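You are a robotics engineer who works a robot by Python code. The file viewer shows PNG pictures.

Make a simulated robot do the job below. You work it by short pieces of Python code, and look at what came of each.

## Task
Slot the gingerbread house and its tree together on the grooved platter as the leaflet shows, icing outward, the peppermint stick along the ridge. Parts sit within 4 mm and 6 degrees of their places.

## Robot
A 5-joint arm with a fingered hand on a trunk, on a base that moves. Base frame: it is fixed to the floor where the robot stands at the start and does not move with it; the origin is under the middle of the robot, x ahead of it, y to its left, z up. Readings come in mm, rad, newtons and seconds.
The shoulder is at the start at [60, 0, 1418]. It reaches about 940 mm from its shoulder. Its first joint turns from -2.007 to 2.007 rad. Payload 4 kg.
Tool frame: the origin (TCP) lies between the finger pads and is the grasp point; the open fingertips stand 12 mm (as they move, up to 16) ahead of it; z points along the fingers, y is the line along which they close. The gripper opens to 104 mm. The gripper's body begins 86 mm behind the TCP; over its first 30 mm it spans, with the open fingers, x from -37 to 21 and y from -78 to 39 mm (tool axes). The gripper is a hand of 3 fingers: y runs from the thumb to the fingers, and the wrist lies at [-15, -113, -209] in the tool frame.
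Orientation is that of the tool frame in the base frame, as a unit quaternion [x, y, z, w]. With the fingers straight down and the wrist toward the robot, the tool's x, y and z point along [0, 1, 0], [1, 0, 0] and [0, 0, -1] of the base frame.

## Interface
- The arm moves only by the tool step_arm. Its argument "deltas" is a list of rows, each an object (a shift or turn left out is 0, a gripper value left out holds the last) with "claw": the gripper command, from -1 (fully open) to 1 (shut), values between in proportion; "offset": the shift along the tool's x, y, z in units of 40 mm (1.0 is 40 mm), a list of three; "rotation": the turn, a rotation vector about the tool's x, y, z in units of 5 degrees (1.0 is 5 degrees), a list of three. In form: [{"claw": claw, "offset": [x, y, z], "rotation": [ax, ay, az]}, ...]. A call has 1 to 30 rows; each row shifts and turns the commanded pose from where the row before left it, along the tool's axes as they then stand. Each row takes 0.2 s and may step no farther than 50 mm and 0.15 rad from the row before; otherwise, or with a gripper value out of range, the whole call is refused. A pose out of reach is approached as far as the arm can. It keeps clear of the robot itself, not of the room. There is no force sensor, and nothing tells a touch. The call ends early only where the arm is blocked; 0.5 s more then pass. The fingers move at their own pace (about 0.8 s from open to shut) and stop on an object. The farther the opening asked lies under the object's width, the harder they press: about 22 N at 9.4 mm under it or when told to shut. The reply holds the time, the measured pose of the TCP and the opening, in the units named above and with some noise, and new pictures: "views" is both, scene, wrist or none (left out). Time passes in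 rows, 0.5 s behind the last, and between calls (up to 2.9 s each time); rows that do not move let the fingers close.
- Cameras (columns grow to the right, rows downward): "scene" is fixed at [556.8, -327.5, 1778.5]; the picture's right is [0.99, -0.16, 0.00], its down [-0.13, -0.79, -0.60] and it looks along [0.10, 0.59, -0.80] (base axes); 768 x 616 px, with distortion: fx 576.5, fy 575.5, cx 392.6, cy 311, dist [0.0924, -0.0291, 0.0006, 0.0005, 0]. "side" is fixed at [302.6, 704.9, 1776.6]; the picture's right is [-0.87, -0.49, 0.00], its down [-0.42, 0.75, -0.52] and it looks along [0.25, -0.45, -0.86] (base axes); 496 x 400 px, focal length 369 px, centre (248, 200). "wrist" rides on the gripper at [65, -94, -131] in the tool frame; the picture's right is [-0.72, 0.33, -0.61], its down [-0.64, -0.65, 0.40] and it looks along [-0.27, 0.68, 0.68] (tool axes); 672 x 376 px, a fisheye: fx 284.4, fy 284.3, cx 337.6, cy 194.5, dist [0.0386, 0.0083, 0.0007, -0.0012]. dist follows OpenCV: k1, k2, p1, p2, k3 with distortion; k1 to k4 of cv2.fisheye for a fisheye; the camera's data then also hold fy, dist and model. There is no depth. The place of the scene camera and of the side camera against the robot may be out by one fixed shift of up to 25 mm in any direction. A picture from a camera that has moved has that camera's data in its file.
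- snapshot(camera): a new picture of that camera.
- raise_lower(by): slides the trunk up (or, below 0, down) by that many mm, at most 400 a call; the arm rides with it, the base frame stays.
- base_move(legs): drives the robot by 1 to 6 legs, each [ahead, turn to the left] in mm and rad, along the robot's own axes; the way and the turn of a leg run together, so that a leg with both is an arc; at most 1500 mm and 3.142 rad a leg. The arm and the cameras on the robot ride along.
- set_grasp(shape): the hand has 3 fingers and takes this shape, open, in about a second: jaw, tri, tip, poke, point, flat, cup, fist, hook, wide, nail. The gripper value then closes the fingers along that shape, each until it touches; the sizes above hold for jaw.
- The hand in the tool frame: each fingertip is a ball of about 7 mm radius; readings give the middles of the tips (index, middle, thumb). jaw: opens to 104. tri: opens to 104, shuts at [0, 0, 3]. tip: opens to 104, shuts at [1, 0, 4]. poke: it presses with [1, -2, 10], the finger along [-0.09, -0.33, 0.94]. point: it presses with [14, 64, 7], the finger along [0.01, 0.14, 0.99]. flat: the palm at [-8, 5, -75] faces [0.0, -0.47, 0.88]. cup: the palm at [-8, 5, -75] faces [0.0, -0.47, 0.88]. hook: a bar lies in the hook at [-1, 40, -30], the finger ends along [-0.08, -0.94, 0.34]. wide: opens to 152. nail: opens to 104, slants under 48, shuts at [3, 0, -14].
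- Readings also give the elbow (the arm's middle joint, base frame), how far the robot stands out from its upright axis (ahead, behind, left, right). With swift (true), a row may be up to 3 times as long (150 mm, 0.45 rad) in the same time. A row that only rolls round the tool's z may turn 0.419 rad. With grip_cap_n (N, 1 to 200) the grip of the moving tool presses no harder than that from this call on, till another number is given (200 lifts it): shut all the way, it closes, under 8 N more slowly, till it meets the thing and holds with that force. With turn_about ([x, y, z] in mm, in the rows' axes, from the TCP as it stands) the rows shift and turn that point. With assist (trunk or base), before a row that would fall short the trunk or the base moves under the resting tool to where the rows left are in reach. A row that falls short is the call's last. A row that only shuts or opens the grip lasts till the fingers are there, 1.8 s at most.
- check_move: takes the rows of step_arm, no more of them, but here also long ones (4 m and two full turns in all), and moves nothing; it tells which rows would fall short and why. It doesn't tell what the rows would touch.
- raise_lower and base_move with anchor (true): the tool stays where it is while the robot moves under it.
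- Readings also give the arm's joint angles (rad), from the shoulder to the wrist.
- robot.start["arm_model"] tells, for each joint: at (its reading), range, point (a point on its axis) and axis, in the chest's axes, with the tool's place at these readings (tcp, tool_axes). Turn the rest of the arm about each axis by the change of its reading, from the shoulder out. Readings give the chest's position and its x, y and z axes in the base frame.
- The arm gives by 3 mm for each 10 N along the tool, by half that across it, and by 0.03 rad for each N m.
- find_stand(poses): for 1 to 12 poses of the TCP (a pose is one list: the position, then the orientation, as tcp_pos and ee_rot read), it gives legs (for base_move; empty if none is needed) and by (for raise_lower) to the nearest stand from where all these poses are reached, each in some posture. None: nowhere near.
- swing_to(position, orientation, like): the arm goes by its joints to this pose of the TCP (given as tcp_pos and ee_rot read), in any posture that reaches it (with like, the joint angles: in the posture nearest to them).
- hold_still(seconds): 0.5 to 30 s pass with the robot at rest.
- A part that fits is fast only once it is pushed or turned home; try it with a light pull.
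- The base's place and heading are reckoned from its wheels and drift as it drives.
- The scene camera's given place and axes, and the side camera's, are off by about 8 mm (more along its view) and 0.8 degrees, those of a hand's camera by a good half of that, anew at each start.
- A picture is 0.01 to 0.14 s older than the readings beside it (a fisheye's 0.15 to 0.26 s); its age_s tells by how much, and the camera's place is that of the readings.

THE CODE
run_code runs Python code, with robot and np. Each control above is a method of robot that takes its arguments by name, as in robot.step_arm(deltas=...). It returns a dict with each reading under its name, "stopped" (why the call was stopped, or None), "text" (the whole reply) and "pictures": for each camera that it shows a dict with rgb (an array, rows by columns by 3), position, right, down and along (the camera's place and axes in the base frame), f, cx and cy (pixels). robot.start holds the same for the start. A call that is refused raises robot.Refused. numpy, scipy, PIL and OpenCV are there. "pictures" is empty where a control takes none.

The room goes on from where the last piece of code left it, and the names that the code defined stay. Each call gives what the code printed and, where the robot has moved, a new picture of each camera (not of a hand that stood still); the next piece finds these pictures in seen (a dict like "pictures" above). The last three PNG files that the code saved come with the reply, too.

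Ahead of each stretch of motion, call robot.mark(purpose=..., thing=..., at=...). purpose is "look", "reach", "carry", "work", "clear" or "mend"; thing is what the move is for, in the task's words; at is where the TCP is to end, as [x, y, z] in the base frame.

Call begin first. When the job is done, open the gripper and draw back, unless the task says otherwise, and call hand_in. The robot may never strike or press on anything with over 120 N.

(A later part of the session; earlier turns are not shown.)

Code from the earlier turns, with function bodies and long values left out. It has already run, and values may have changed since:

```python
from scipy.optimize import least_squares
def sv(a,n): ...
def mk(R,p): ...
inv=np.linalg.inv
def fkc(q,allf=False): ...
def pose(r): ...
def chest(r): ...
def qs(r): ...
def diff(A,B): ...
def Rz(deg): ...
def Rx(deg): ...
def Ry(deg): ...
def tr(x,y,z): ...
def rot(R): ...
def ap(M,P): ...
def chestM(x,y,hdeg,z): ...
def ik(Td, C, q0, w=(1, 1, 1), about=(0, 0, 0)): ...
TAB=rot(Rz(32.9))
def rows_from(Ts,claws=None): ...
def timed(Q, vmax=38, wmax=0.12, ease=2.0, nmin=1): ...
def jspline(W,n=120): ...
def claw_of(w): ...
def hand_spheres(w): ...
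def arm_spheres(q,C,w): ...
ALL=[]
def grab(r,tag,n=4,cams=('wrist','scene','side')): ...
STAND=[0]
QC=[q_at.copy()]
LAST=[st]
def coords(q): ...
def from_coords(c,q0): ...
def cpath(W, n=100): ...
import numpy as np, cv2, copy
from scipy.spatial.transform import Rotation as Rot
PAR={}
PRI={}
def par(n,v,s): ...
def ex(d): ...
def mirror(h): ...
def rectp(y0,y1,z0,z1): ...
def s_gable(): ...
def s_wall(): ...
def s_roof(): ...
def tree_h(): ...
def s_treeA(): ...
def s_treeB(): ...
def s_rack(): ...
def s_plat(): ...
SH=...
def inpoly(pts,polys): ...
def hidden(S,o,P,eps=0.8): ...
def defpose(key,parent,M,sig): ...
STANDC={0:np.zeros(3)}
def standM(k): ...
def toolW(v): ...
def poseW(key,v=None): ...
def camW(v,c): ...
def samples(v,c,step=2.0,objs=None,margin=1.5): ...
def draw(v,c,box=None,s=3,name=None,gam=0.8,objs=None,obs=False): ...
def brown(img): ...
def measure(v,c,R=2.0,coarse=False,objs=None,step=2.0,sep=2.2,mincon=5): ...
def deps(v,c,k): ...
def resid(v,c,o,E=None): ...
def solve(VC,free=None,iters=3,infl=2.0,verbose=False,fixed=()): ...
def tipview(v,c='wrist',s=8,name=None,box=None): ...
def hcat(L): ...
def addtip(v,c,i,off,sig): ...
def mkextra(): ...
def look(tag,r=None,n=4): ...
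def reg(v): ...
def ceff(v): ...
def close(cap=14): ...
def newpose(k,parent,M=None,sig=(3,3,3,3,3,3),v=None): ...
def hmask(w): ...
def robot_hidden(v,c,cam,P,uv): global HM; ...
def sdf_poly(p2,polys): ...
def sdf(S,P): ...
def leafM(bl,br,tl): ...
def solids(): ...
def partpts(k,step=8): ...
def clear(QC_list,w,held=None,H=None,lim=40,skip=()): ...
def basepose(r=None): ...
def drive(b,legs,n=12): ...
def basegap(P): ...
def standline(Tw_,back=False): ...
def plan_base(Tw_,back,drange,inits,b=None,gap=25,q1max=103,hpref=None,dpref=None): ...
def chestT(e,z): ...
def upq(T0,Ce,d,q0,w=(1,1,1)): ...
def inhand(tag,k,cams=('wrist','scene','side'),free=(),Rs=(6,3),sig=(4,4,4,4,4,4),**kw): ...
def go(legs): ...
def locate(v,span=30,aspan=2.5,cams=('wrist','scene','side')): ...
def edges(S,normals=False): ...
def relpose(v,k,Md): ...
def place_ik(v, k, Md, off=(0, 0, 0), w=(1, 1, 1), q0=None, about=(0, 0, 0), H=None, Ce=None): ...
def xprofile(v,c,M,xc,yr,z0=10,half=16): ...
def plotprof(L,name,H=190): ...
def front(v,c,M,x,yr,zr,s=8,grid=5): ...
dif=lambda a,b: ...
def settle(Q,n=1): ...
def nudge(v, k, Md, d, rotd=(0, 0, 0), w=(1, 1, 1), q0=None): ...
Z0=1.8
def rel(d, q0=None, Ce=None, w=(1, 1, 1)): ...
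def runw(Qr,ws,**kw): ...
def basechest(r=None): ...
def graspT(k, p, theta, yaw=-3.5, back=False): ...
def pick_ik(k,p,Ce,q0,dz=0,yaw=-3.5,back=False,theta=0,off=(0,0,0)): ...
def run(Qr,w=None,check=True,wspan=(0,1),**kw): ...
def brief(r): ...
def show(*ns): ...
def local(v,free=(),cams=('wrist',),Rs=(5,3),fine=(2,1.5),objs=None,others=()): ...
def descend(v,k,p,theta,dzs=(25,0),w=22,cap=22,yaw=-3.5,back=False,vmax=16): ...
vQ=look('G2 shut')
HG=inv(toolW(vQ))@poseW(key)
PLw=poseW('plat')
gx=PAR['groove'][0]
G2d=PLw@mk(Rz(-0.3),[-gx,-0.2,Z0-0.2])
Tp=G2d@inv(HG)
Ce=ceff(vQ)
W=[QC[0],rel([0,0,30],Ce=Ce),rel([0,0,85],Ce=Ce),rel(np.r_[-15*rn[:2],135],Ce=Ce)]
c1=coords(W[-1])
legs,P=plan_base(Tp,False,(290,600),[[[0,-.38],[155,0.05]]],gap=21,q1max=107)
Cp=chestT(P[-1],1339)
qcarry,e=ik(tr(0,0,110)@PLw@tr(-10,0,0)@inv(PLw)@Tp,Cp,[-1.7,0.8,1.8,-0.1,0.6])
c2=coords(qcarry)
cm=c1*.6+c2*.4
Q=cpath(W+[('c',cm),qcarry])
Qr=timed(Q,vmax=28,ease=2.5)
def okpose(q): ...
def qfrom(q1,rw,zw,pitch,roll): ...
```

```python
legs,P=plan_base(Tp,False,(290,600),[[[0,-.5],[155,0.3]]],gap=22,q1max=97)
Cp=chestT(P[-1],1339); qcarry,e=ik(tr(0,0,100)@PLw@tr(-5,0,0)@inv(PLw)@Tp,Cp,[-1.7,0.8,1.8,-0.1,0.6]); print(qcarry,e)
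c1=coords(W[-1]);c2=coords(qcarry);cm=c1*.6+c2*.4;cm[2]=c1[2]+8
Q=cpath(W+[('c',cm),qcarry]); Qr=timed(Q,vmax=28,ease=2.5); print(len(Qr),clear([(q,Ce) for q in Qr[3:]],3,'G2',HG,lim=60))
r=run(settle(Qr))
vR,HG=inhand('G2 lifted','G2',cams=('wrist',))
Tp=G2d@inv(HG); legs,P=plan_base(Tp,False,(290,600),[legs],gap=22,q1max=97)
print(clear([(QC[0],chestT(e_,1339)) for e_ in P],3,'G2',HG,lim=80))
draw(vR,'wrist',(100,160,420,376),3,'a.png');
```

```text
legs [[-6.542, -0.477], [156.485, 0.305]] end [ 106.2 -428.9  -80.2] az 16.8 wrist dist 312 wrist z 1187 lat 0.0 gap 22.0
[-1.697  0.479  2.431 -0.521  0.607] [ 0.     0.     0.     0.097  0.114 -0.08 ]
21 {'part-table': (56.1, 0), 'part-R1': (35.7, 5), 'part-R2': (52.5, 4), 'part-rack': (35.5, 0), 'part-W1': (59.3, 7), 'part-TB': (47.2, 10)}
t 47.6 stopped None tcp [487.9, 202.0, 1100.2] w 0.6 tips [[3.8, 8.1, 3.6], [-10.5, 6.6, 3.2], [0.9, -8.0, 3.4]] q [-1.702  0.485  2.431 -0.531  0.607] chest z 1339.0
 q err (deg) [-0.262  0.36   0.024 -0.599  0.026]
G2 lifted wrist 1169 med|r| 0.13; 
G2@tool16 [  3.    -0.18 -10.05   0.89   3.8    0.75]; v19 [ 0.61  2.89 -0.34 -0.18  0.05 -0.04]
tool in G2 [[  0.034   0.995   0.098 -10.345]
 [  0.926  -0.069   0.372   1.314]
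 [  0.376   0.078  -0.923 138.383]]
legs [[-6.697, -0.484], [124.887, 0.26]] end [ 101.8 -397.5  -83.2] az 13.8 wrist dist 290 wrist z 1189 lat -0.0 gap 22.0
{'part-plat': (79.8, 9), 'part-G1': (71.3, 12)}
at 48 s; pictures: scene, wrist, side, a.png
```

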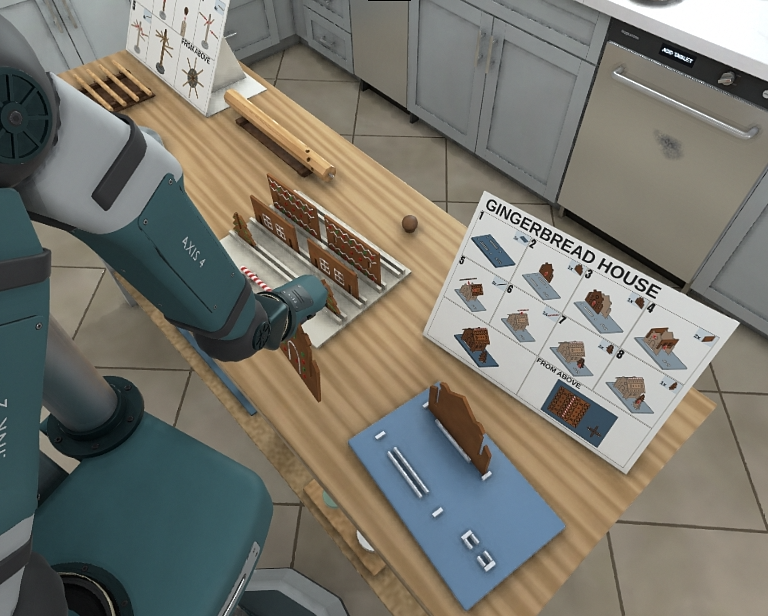

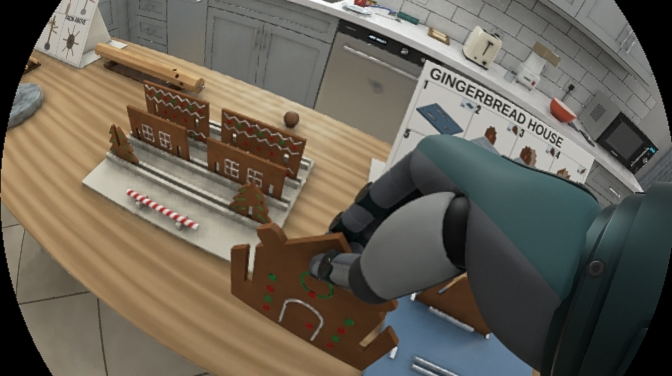

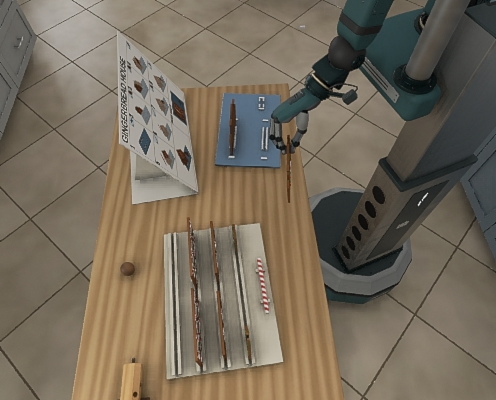

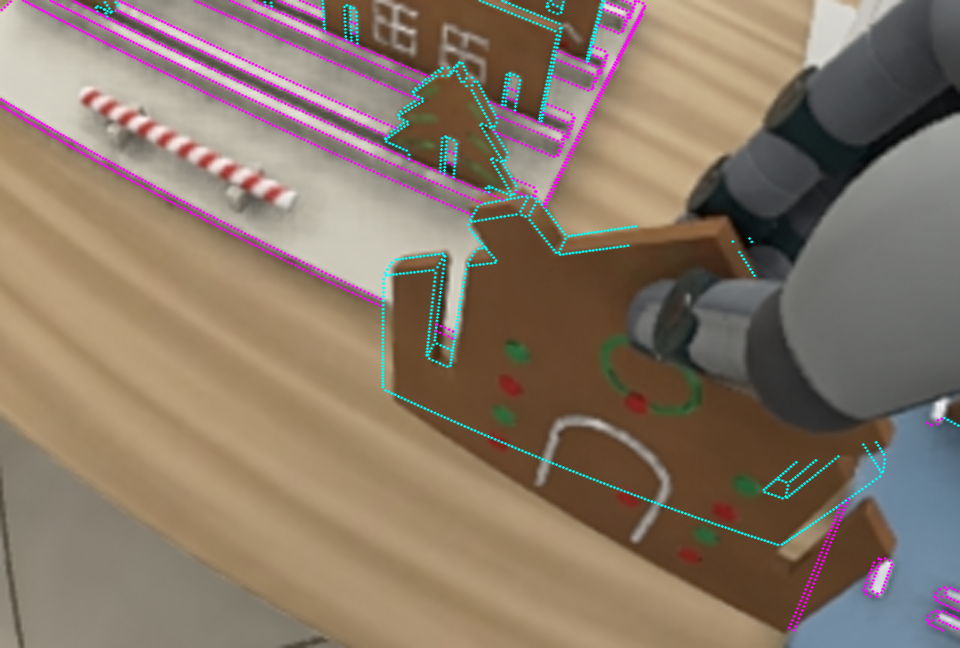

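```python
PINCH=np.array([-1.2,-2.5,3.6])
def wide(v,k,H0,span=21,cams=('wrist','scene','side')):
    A,B=edges(SH[k]()); pts=np.vstack([np.linspace(a,b,max(2,int(np.linalg.norm(b-a)/5)))[:-1] for a,b in zip(A,B) if abs(a[0]-b[0])<1e-6]); Tt=toolW(v)
    poly=SH[k]()[0][2]; g=np.stack(np.meshgrid(np.arange(-80,80,4.),np.arange(1,160,4.)),-1).reshape(-1,2); sd=sdf_poly(g,poly); ins=np.c_[np.zeros((sd<-1.5).sum()),g[sd<-1.5]]
    data=[]
    for c in cams:
        im=np.asarray(v[c]['rgb'],np.float32); b=brown(im); gb=cv2.GaussianBlur(im,(0,0),1.5); e=np.sqrt((cv2.Sobel(gb,-1,1,0)**2+cv2.Sobel(gb,-1,0,1)**2).sum(-1))/8
        data.append((camW(v,c),cv2.GaussianBlur(b,(0,0),1.0),np.minimum(e,25)/25,1.0 if c=='wrist' else 0.4))
    def sc(rv):
        R=Rot.from_rotvec(np.radians(rv)).as_matrix(); tot=np.zeros(len(rv))
        for X,j in ((pts,2),(ins,1)):
            Pt=np.einsum('nij,mj->nmi',R,ap(H0,X)-PINCH)+PINCH; Pw=ap(Tt,Pt)
            for dta in data:
                uv=dta[0].proj(Pw).astype(np.float32); tot+=dta[3]*cv2.remap(dta[j],uv[...,0],uv[...,1],1).mean(1)
        return tot
    c=np.zeros(3)
    for sp_,stp in ((span,3),(3,1),(1,0.33)):
        x=np.arange(-sp_,sp_+.01,stp); rv=np.stack(np.meshgrid(x,x,x),-1).reshape(-1,3)+c; c=rv[sc(rv).argmax()]
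    print('wide: turn in hand (tool axes)',c); return tr(*PINCH)@rot(Rot.from_rotvec(np.radians(c)).as_matrix())@tr(*-PINCH)@H0
def refit(v,k,H0,cams=('wrist','scene','side'),span=21):
    H=wide(v,k,H0,span,cams); key=newpose(k,'tool',M=toolW(v)@H,v=v,sig=(4,4,4,4,4,4)); local(v,free=[key],cams=cams,Rs=(5,3))
    H=inv(toolW(v))@poseW(key,v); print('tool in',k,inv(H)[:3]); return H
H0=inv(toolW(vQ))@poseW(vQ['where']['G2'],vQ)
HG=refit(vR,'G2',H0)
sv(hcat([draw(vR,'wrist',(200,190,420,376),4),draw(vR,'scene',(265,295,345,410),6.4)]),'a.png')
```

```text
wide: turn in hand (tool axes) [ 1.99 -3.68 12.33]
G2 lifted wrist 1394 med|r| 0.13; G2 lifted scene 1094 med|r| 0.09; G2 lifted side 952 med|r| 0.19; 
G2@tool17 [-0.57 -0.08  0.05  0.27  0.42 -0.45]; v19 [ 0.98  2.77 -0.35 -0.19  0.01 -0.01]
tool in G2 [[ -0.18    0.982   0.065   1.076]
 [  0.887   0.133   0.443  -0.195]
 [  0.426   0.137  -0.894 128.929]]
at 48 s; pictures: a.png
```

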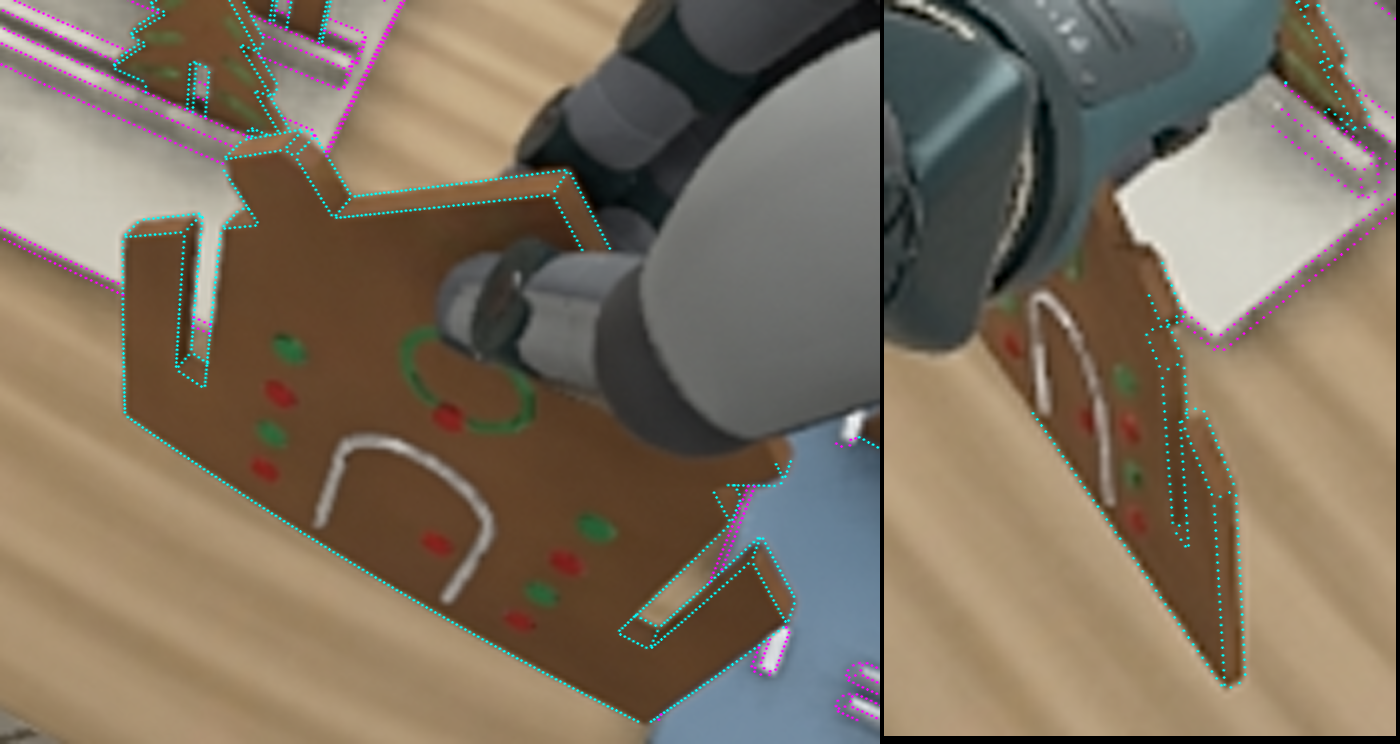

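```python
r=robot.hold_still(seconds=1.0); LAST[0]=r; brief(r)
vS,HG=inhand('G2 still','G2',Rs=(4,))
sv(hcat([draw(vS,'wrist',(200,150,420,376),3),draw(vS,'side',(265,95,325,210),5.9)]),'a.png')
```

```text
t 48.6 stopped None tcp [487.9, 202.0, 1100.2] w 0.7 tips [[4.5, 7.2, 3.7], [-10.1, 6.6, 4.1], [0.9, -8.0, 3.4]] q [-1.702  0.485  2.431 -0.531  0.607] chest z 1339.0
G2 still wrist 1378 med|r| 0.12; G2 still scene 1096 med|r| 0.08; G2 still side 950 med|r| 0.18; 
G2@tool18 [ 2.31  2.97  0.02  1.25 -0.98  3.3 ]; v20 [ 0.96  2.69 -0.33 -0.19  0.02 -0.01]
tool in G2 [[ -0.121   0.99    0.075   0.874]
 [  0.905   0.079   0.419  -0.348]
 [  0.409   0.118  -0.905 128.949]]
at 49 s; pictures: scene, wrist, side, a.png
```

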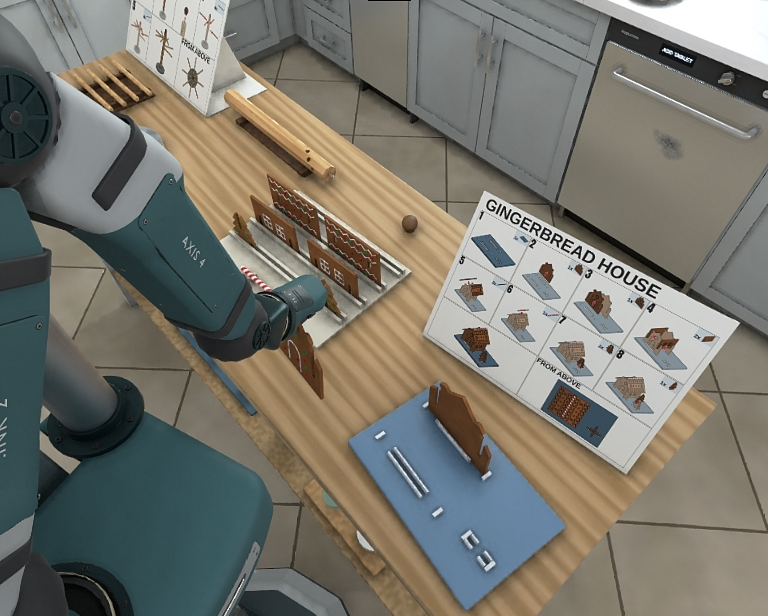

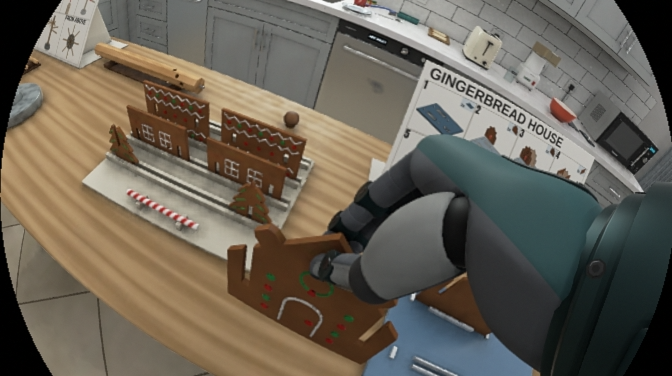

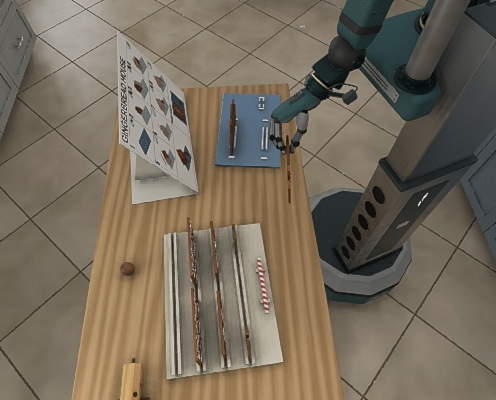

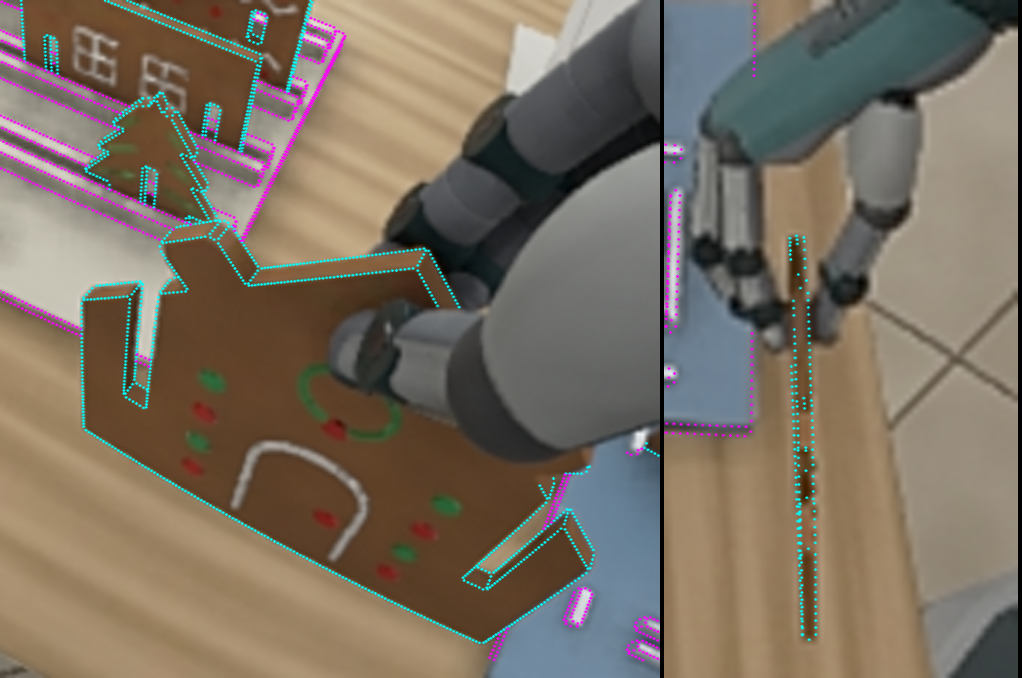

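```python
def ang(H):
    R=inv(H)[:3,:3]; return np.degrees([np.arcsin(R[0,0]),np.arcsin(R[0,2]),np.arctan2(R[1,2],-R[2,2])]).round(2)
r=robot.step_arm(deltas=[{'offset':[0,0,0]}]*4,grip_cap_n=14); LAST[0]=r; brief(r)
vT=look('G2 14N'); HG=refit(vT,'G2',HG,span=12); print(ang(HG))
r=robot.hold_still(seconds=1.0); LAST[0]=r; brief(r)
vT=look('G2 14N b'); HG=refit(vT,'G2',HG,span=9); print(ang(HG))
```

```text
t 49.6 stopped None tcp [487.9, 202.0, 1100.2] w 1.4 tips [[7.2, 5.6, 4.0], [-10.1, 7.5, 4.0], [-1.0, -9.1, 2.8]] q [-1.702  0.485  2.431 -0.531  0.607] chest z 1339.0
wide: turn in hand (tool axes) [  0.66   1.66 -12.68]
G2 14N wrist 1362 med|r| 0.12; G2 14N scene 1087 med|r| 0.09; G2 14N side 963 med|r| 0.17; 
G2@tool19 [ 0.14  0.52 -0.45  0.4  -0.12 -0.44]; v21 [ 0.83  2.78 -0.22 -0.19  0.03 -0.03]
tool in G2 [[  0.095   0.992   0.082   1.239]
 [  0.914  -0.12    0.387  -0.368]
 [  0.393   0.038  -0.919 129.236]]
[ 5.48  4.68 22.82]
t 50.6 stopped None tcp [487.9, 202.0, 1100.2] w 1.7 tips [[7.2, 5.6, 4.0], [-10.1, 7.5, 4.0], [-0.7, -9.1, 3.2]] q [-1.702  0.485  2.431 -0.531  0.607] chest z 1339.0
wide: turn in hand (tool axes) [-0.67 -0.34  0.65]
G2 14N b wrist 1358 med|r| 0.12; G2 14N b scene 1084 med|r| 0.08; G2 14N b side 969 med|r| 0.17; 
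G2@tool20 [-0.57  0.49  0.09  0.3   0.26  0.03]; v22 [ 1.07  2.72 -0.28 -0.19  0.01 -0.01]
tool in G2 [[  0.082   0.994   0.075   1.255]
 [  0.915  -0.105   0.388  -0.161]
 [  0.394   0.037  -0.918 129.136]]
[ 4.73  4.29 22.92]
at 51 s; pictures: scene, wrist, side
```

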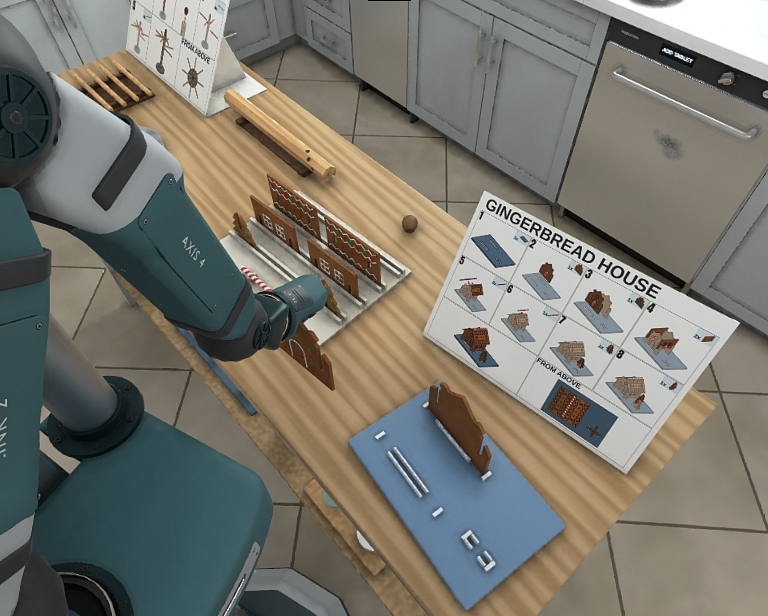

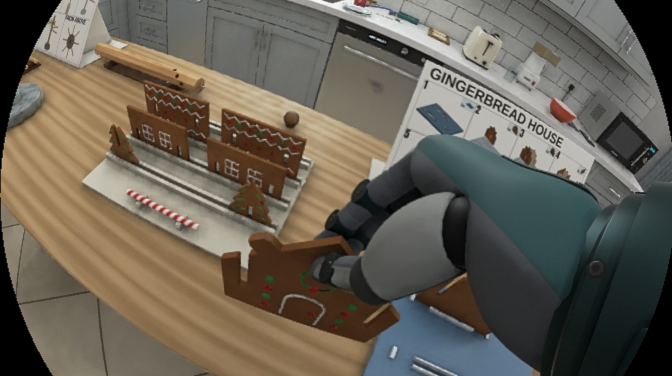

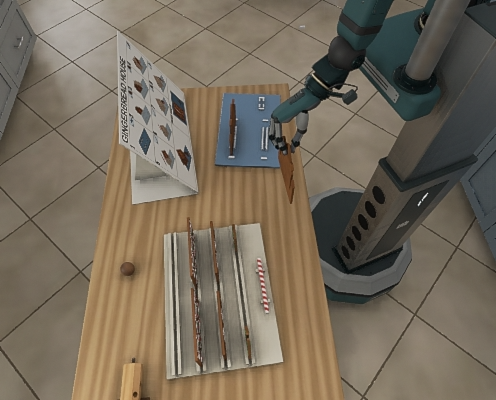

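```python
def go(legs,P=None):
    legs=[[float(a),float(b)] for a,b in legs if abs(a)>0.5 or abs(b)>0.002]
    r=robot.base_move(legs=legs); LAST[0]=r; brief(r)
    k=STAND[0]; M=standM(k); c=np.r_[r['robot x, y, heading'][:2],0]; STAND[0]=k+1; STANDC[k+1]=c; n='stand%d'%(k+1)
    par(n,np.r_[(ap(M,c)-c)[:2],PAR['stand%d'%k][2]],[25,25,2]); b=basepose()
    if P is not None:
        print('reckoned',b,'planned',P[-1]); d_=0.5*(P[-1]-b); PAR[n][:2]+=TAB[:2,:2]@d_[:2]; PAR[n][2]+=d_[2]; PRI[n][0][:]=PAR[n]
    return r
def arrive(tag,k=None,span=25,aspan=2.0,cams=('wrist','scene','side'),free=()):
    v=look(tag); locate(v,span,aspan); F=['stand%d'%STAND[0]]+list(free)
    if k: F.append(newpose(k,'tool',v=v,sig=(4,4,4,4,4,4)))
    local(v,free=F,cams=cams,Rs=(4,3)); print('base',basepose())
    if k: H=inv(toolW(v))@poseW(v['where'][k],v); print('in hand',ang(H),inv(H)[:3,3]); return v,H
    return v
Tp=G2d@inv(HG); legs,P=plan_base(Tp,False,(290,600),[[[0,-.5],[130,0.3]]],gap=22,q1max=97)
print(clear([(QC[0],chestT(e_,1339)) for e_ in P],3,'G2',HG,lim=80))
r=go(legs,P)
vU,HG=arrive('G2 over platter','G2'); print('now',relpose(vU,'G2',G2d)); print(place_ik(vU,'G2',G2d,(0,0,14)))
draw(vU,'wrist',(120,120,480,376),3,'a.png');
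```

```text
legs [[-6.123, -0.439], [129.263, 0.212]] end [ 104.5 -402.5  -83.3] az 13.7 wrist dist 303 wrist z 1183 lat 0.0 gap 22.0
{}
t 53.8 stopped None tcp [633.3, 40.4, 1100.6] w 1.8 tips [[7.2, 5.6, 4.0], [-11.1, 8.2, 3.8], [-0.7, -9.1, 3.2]] q [-1.7    0.485  2.433 -0.532  0.606] chest z 1340.5
reckoned [ 108.229 -401.099  -82.419] planned [ 104.481 -402.52   -83.323]
located [-0.5  6.5] 0.0
G2 over platter wrist 1219 med|r| 0.12; G2 over platter scene 472 med|r| 0.10; G2 over platter side 959 med|r| 0.19; 
G2@tool21 [-0.33  0.21  0.18 -0.02  0.17 -1.06]; stand2 [-10.92   0.43  -1.33]; v23 [ 0.17  0.01 -0.39 -0.15  0.04 -0.06]
base [ 108.483 -396.007  -82.931]
in hand [ 3.69  4.03 23.02] [  1.213  -0.395 128.961]
now [-1.918  8.731 99.441 -0.225  1.529 -0.915]
(array([-1.685,  0.784,  2.373, -0.794,  0.58 ]), array([-0.   ,  0.001, -0.   , -0.68 , -0.255, -0.532]))
at 54 s; pictures: scene, wrist, side, a.png
```

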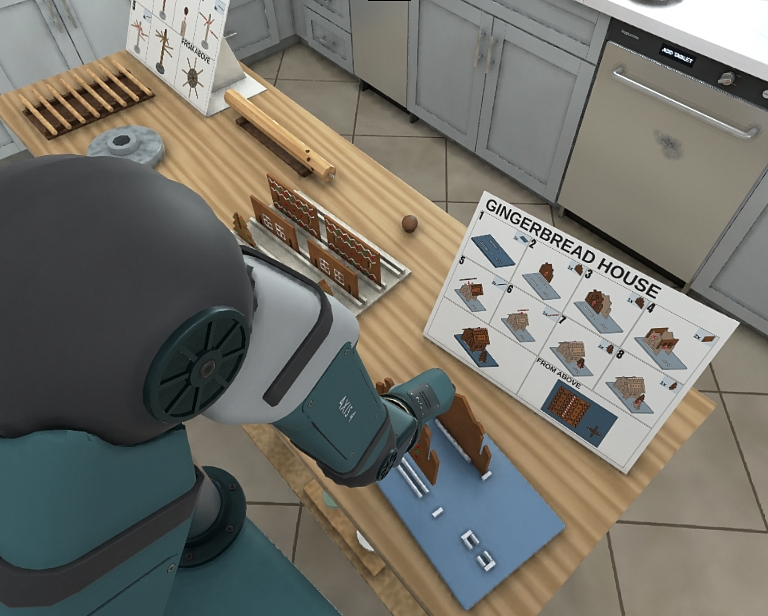

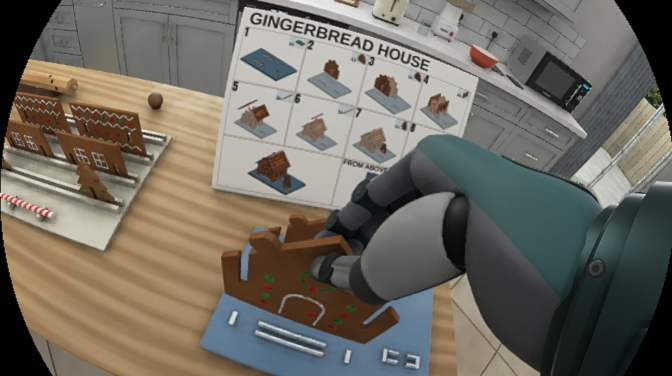

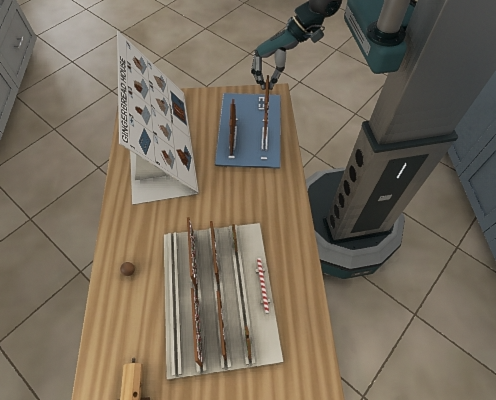

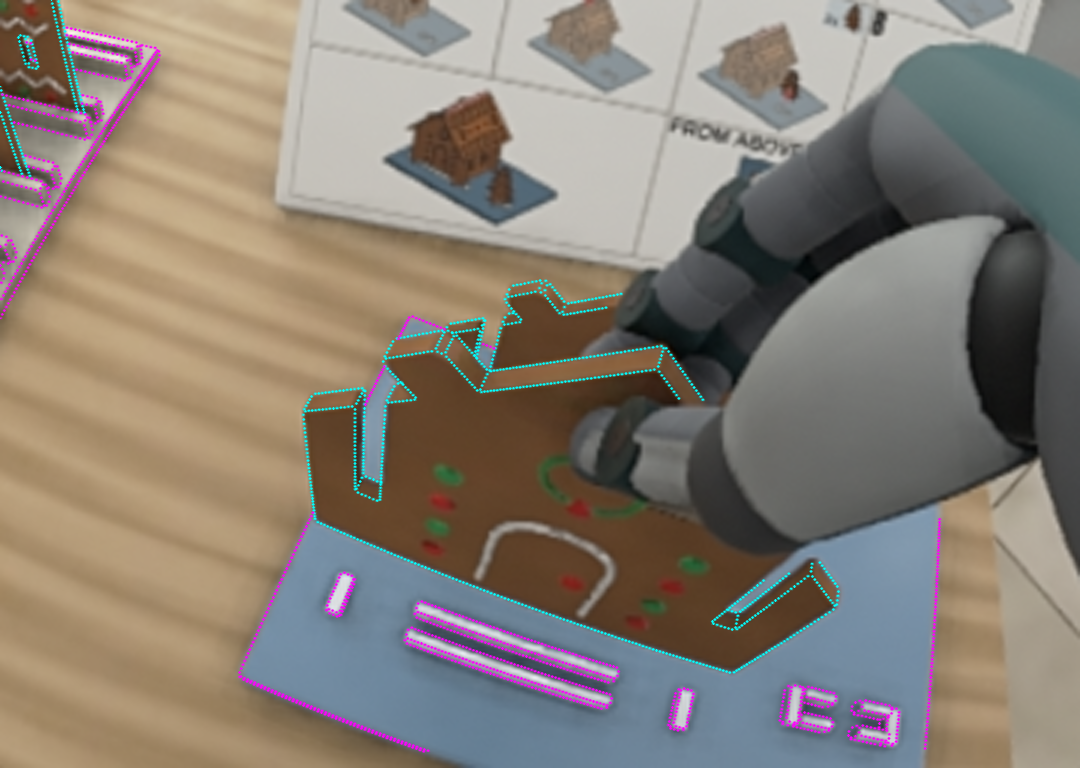

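```python
def carry_to(v,k,Md,offs,w=(1,1,1),vmax=22,ease=2.5,about=(0,0,0),lim=30,nset=2):
    W=[QC[0]]
    for o in offs:
        q,e=place_ik(v,k,Md,o,w,W[-1],about); W.append(q)
    Qr=timed(cpath(W),vmax=vmax,ease=ease); H=inv(toolW(v))@poseW(v['where'][k],v)
    print('resid',e[3:],clear([(q,ceff(v)) for q in Qr],3,k,H,lim=lim)); return settle(Qr,nset)
G2d=PLw@mk(Rz(0),[-gx,-0.2,Z0-0.2])
r=run(carry_to(vU,'G2',G2d,[(0,0,45),(0,0,14)],w=(0.8,1,1.2)))
vV,HG=inhand('G2 above groove','G2',Rs=(3,)); print('now',relpose(vV,'G2',G2d))
draw(vV,'wrist',(190,200,430,376),4,'a.png');
```

```text
resid [-1.049 -0.247 -0.363] {'part-plat': (4.6, 7), 'part-table': (22.3, 7)}
t 55.7 stopped None tcp [634.4, 33.8, 1013.6] w 1.1 tips [[7.4, 6.7, 3.7], [-11.2, 7.3, 4.2], [0.2, -9.4, 3.4]] q [-1.691  0.789  2.37  -0.799  0.572] chest z 1340.5
 q err (deg) [-0.226  0.397 -0.056 -0.626  0.045]
G2 above groove wrist 1273 med|r| 0.13; G2 above groove scene 209 med|r| 0.10; G2 above groove side 940 med|r| 0.19; 
G2@tool22 [-2.12  0.97 -0.03  0.29  0.92 -3.88]; v24 [-0.98  0.24 -0.61  0.01  0.04 -0.06]
tool in G2 [[ -0.004   0.998   0.059   1.326]
 [  0.921  -0.019   0.39   -0.549]
 [  0.39    0.056  -0.919 129.036]]
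now [-2.062  1.579 13.896 -0.637  0.567 -4.167]
at 56 s; pictures: scene, wrist, side, a.png
```

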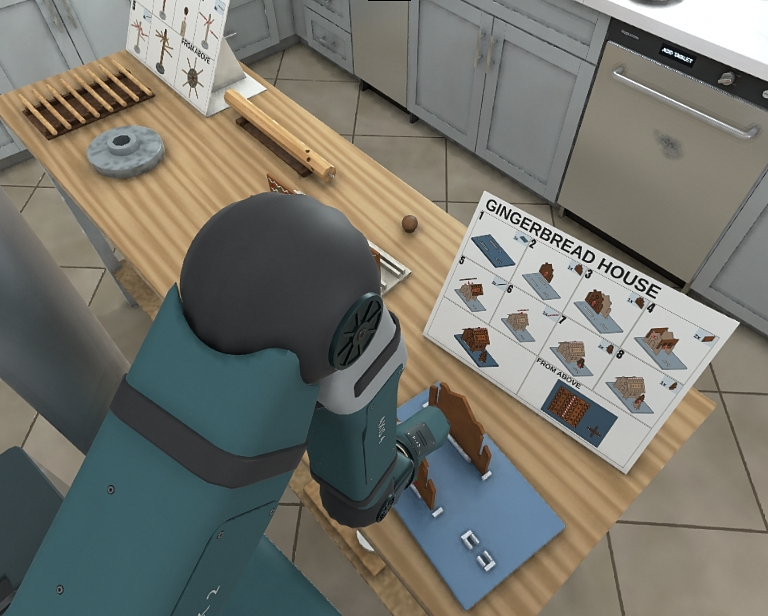

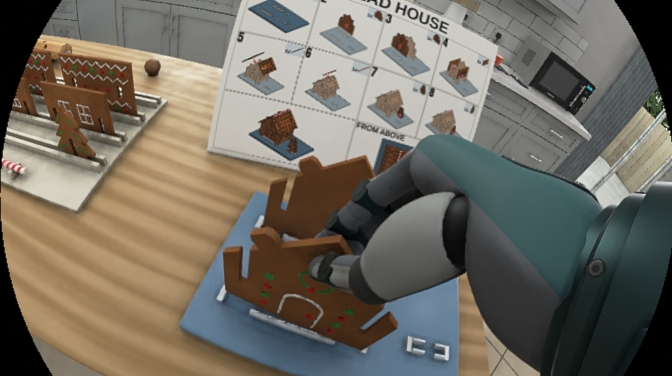

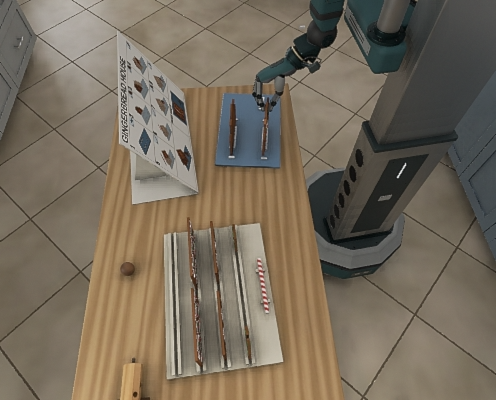

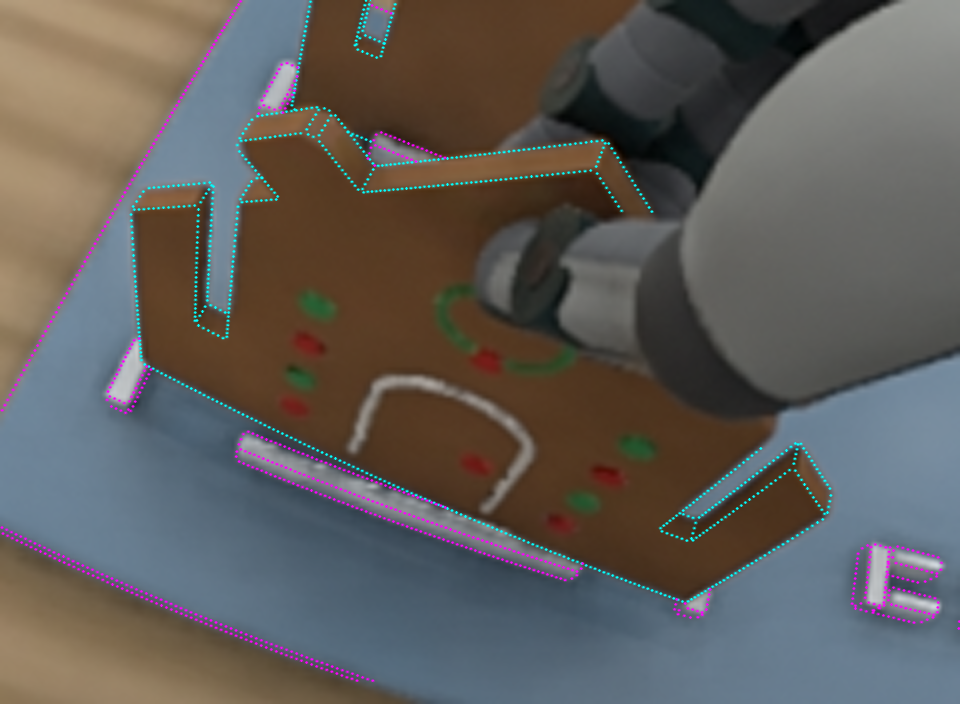

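```python
r=robot.step_arm(deltas=[{'offset':[0,0,0]}]*3,grip_cap_n=11); LAST[0]=r
def quick(tag,k,H,Md=None):
    v=grab(LAST[0],tag,3); reg(v); u=ALL[-2]
    if u['stand']==v['stand']: PAR['v%d'%v['id']][:]=PAR['v%d'%u['id']]
    H=wide(v,k,H,6,('wrist',)); key=newpose(k,'tool',M=toolW(v)@H,v=v,sig=(4,4,4,4,4,4)); local(v,free=[key],cams=('wrist','side'),Rs=(3,))
    H=inv(toolW(v))@poseW(key,v); print(v['r']['time'],'w',v['r']['grip_width'],'in hand',ang(H),inv(H)[:3,3],'' if Md is None else relpose(v,k,Md)); return v,H
vW,HG=quick('a','G2',HG,G2d)
for i in range(2):
    LAST[0]=robot.hold_still(seconds=0.8); vW,HG=quick('b','G2',HG,G2d)
```

```text
wide: turn in hand (tool axes) [ 1.32 -0.01 -0.68]
a wrist 1283 med|r| 0.13; a side 939 med|r| 0.18; 
G2@tool23 [ 2.27 -0.25 -0.11 -0.08 -1.09 -0.45]; v25 [-0.97  0.48 -0.85  0.01  0.06 -0.08]
56.8 w 0.5 in hand [ 0.45  3.5  23.06] [  1.443  -0.515 129.181] [-1.454  1.201 13.664 -0.757  0.441 -3.465]
wide: turn in hand (tool axes) [0.99 0.32 0.66]
b wrist 1293 med|r| 0.13; b side 942 med|r| 0.19; 
G2@tool24 [ 1.41  0.03 -0.2   0.12 -0.56 -0.73]; v26 [-0.96  0.48 -0.82  0.01  0.06 -0.08]
57.6 w 1.0 in hand [-0.64  3.69 22.65] [  1.228  -0.224 129.429] [-2.598  2.022 13.404 -0.262  1.021 -4.403]
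wide: turn in hand (tool axes) [ 0.66 -0.01 -0.34]
b wrist 1298 med|r| 0.12; b side 943 med|r| 0.19; 
G2@tool25 [ 1.03  0.06  0.04  0.03 -0.48 -0.56]; v27 [-1.03  0.45 -0.85  0.01  0.06 -0.08]
58.4 w 1.0 in hand [-0.63  3.69 22.66] [  1.256  -0.233 129.397] [-2.607  2.026 13.444 -0.272  1.02  -4.394]
at 58 s; pictures: scene, wrist, side
```

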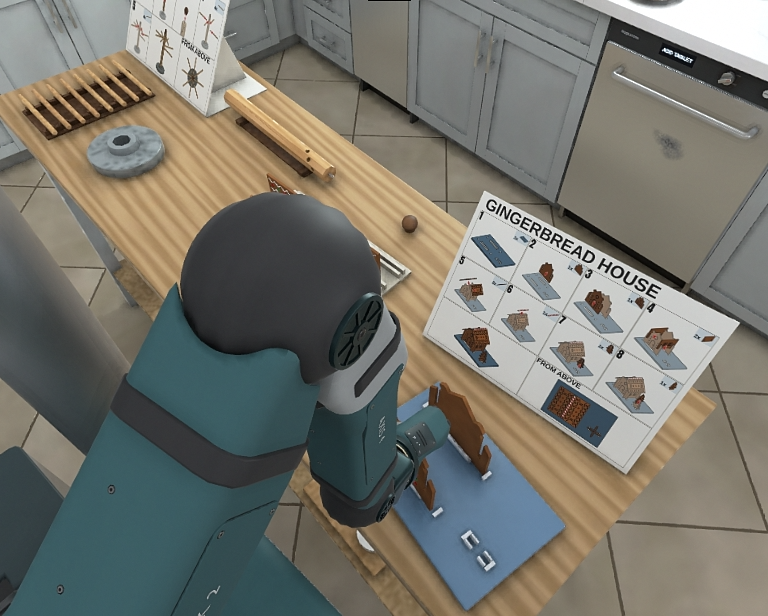

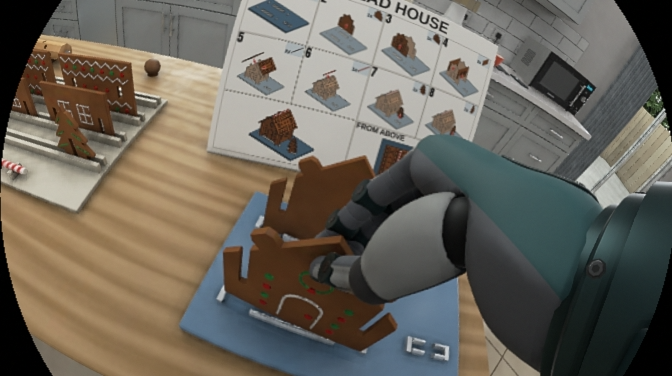

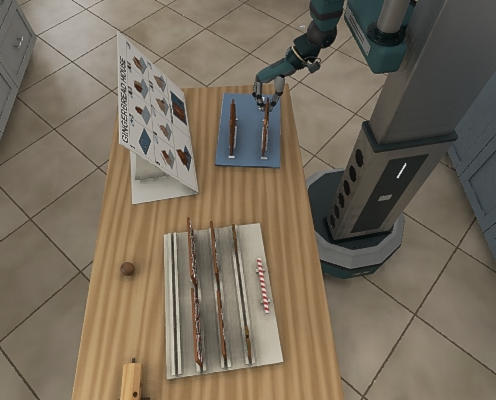

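```python
q1,e=place_ik(vW,'G2',G2d,(0,-0.3,12.5),w=(0.1,1,1)); print(e)
r=run(settle(np.array([QC[0],QC[0]*.75+q1*.25,QC[0]*.4+q1*.6,QC[0]*.1+q1*.9,q1]),2),check=False)
vX,HG=quick('G2 lined','G2',HG,G2d)
draw(vX,'wrist',(190,200,430,376),4,'a.png');
```

```text
[-0.     0.    -0.    -3.638 -0.013 -0.028]
t 59.6 stopped None tcp [629.8, 39.6, 1014.3] w 0.9 tips [[5.7, 6.9, 4.6], [-11.2, 7.3, 4.2], [0.5, -9.0, 2.7]] q [-1.707  0.784  2.354 -0.766  0.482] chest z 1340.5
 q err (deg) [-0.256  0.317 -0.131 -0.142 -0.184]
wide: turn in hand (tool axes) [ 0.66  0.32 -0.01]
G2 lined wrist 1335 med|r| 0.13; G2 lined side 935 med|r| 0.18; 
G2@tool26 [ 1.05 -0.06 -0.08 -0.03 -0.45 -0.23]; v28 [-1.46  0.19 -0.48  0.02  0.   -0.09]
59.6 w 0.9 in hand [-0.65  3.85 22.38] [  1.181  -0.238 129.492] [-1.757 -0.338 12.272 -3.583  0.349  0.2  ]
at 60 s; pictures: scene, wrist, side, a.png
```

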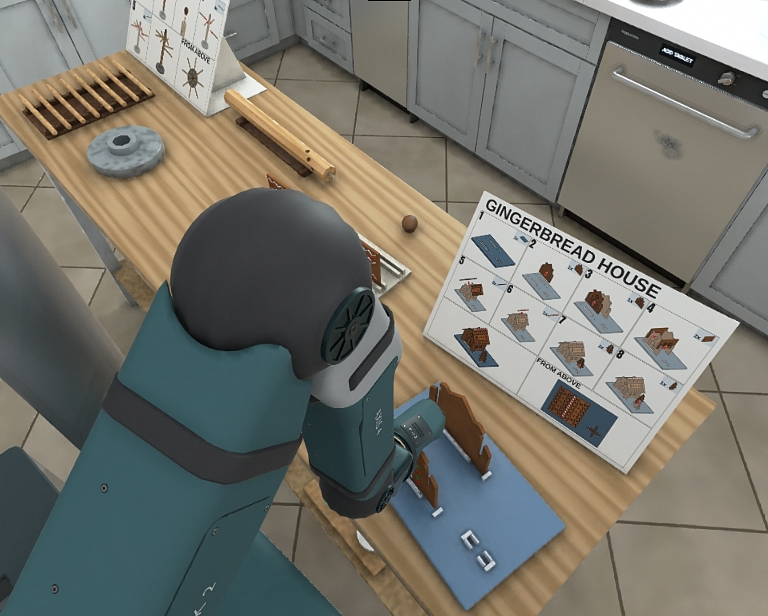

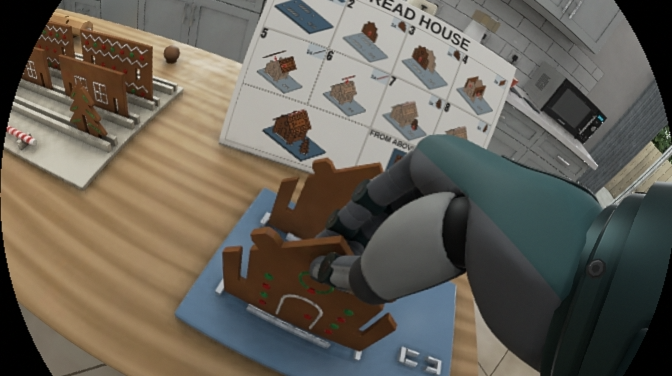

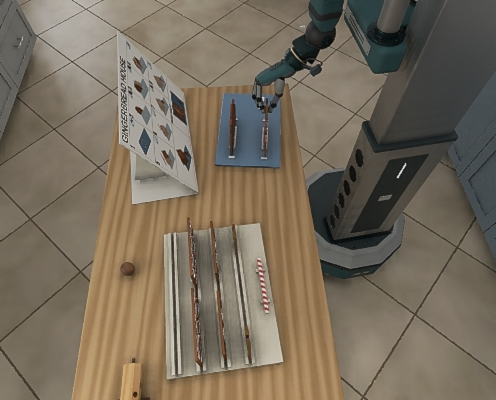

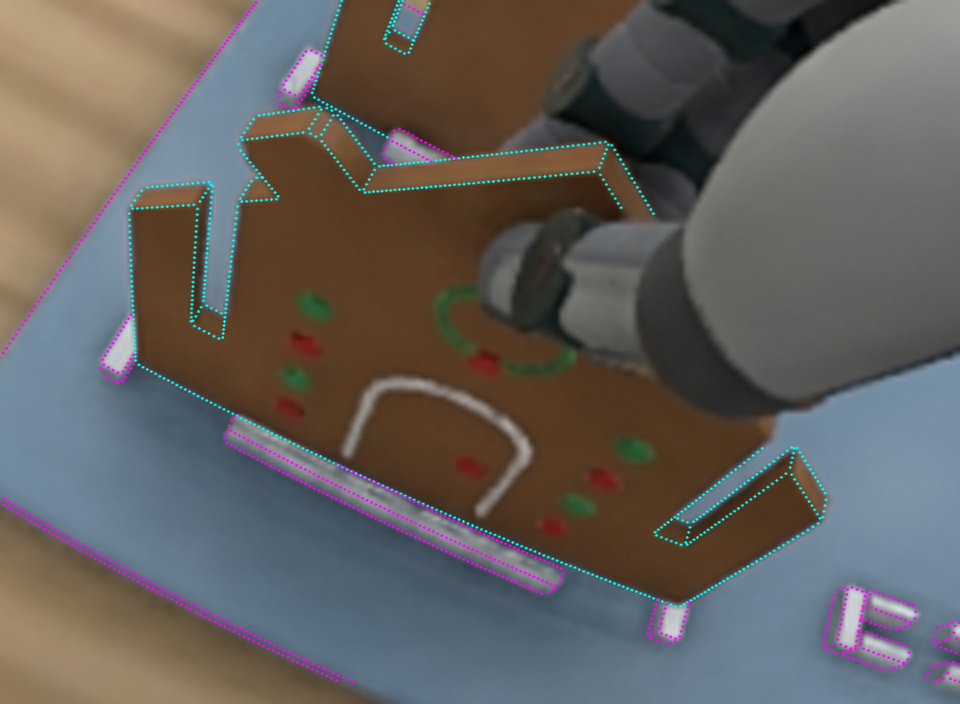

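```python
q1,e=nudge(vX,'G2',G2d,[1.8,-0.1,-0.3]); q2,e=nudge(vX,'G2',G2d,[1.8,-0.1,-4.0])
r=run(settle(np.array([QC[0],q1,q1,(q1+q2)/2,q2]),2),check=False)
vY,HG=quick('G2 entering','G2',HG,G2d)
```

```text
t 60.9 stopped None tcp [633.0, 38.2, 1009.6] w 0.9 tips [[5.7, 6.9, 4.6], [-11.2, 7.3, 4.2], [0.5, -9.0, 2.7]] q [-1.703  0.799  2.344 -0.77   0.48 ] chest z 1340.5
 q err (deg) [-0.104  0.354 -0.113 -0.138 -0.235]
wide: turn in hand (tool axes) [1.32 0.32 0.32]
G2 entering wrist 1323 med|r| 0.13; G2 entering side 938 med|r| 0.18; 
G2@tool27 [ 2.54 -0.54  0.   -0.25 -1.14 -0.15]; v29 [-1.7  -0.34 -0.47 -0.05 -0.03 -0.1 ]
60.9 w 0.9 in hand [-0.65  4.06 22.31] [  1.123  -0.247 129.548] [ 0.431 -0.545  8.289 -3.541  0.55   0.176]
at 61 s; pictures: scene, wrist, side
```

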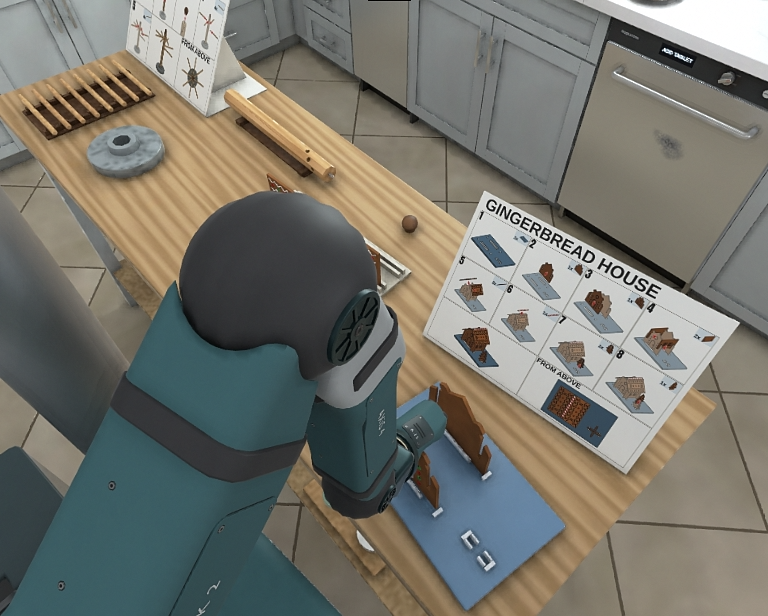

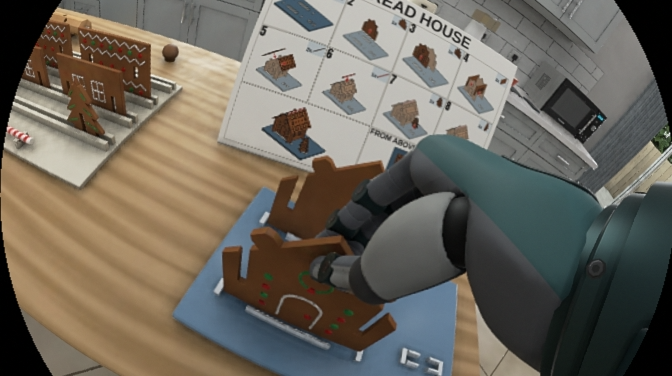

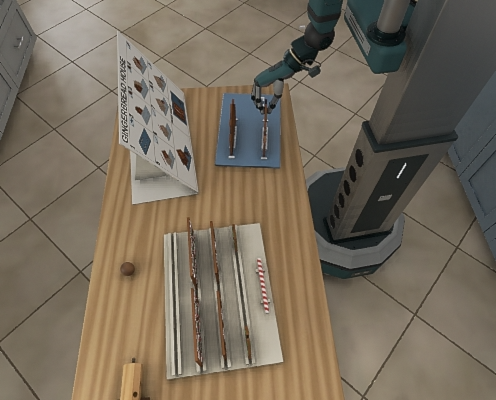

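```python
robot.mark(purpose='work',thing='gingerbread house: seat the front gable in its groove',at=(G2d@inv(HG))[:3,3].tolist())
q1,e=nudge(vY,'G2',G2d,[-0.3,0.8,-3.6]); pin=ap(inv(HG),PINCH)
q2,e=place_ik(vY,'G2',G2d,(0,0.5,-1.0),w=(0.6,1,1),about=pin); print(e)
Qr=np.array([QC[0],(QC[0]+q1)/2,q1]+[q1+(q2-q1)*t for t in (0.2,0.45,0.7,0.9,1)])
r=run(settle(Qr,2),check=False)
vZ,HG=quick('G2 seated','G2',HG,G2d)
draw(vZ,'wrist',(190,200,430,376),4,'a.png');
```

```text
[-0.     0.001 -0.    -2.763 -0.361 -0.991]
t 63.1 stopped None tcp [633.9, 32.8, 1000.6] w 0.8 tips [[5.7, 6.9, 4.6], [-11.2, 7.3, 4.2], [0.5, -9.0, 2.7]] q [-1.691  0.836  2.353 -0.84   0.496] chest z 1340.5
 q err (deg) [-0.174  0.192  0.018 -0.328  0.134]
wide: turn in hand (tool axes) [ 2.32  2.33 -0.01]
G2 seated wrist 1279 med|r| 0.14; G2 seated side 924 med|r| 0.19; 
G2@tool28 [ 4.17  0.43  0.2   0.2  -1.95 -0.31]; v30 [-0.23  0.75 -1.52 -0.08  0.05 -0.07]
63.1 w 0.8 in hand [-0.06  4.47 19.75] [  1.207  -0.101 129.472] [-0.304  0.921  0.232  0.    -0.184 -0.454]
at 63 s; pictures: scene, wrist, side, a.png
```

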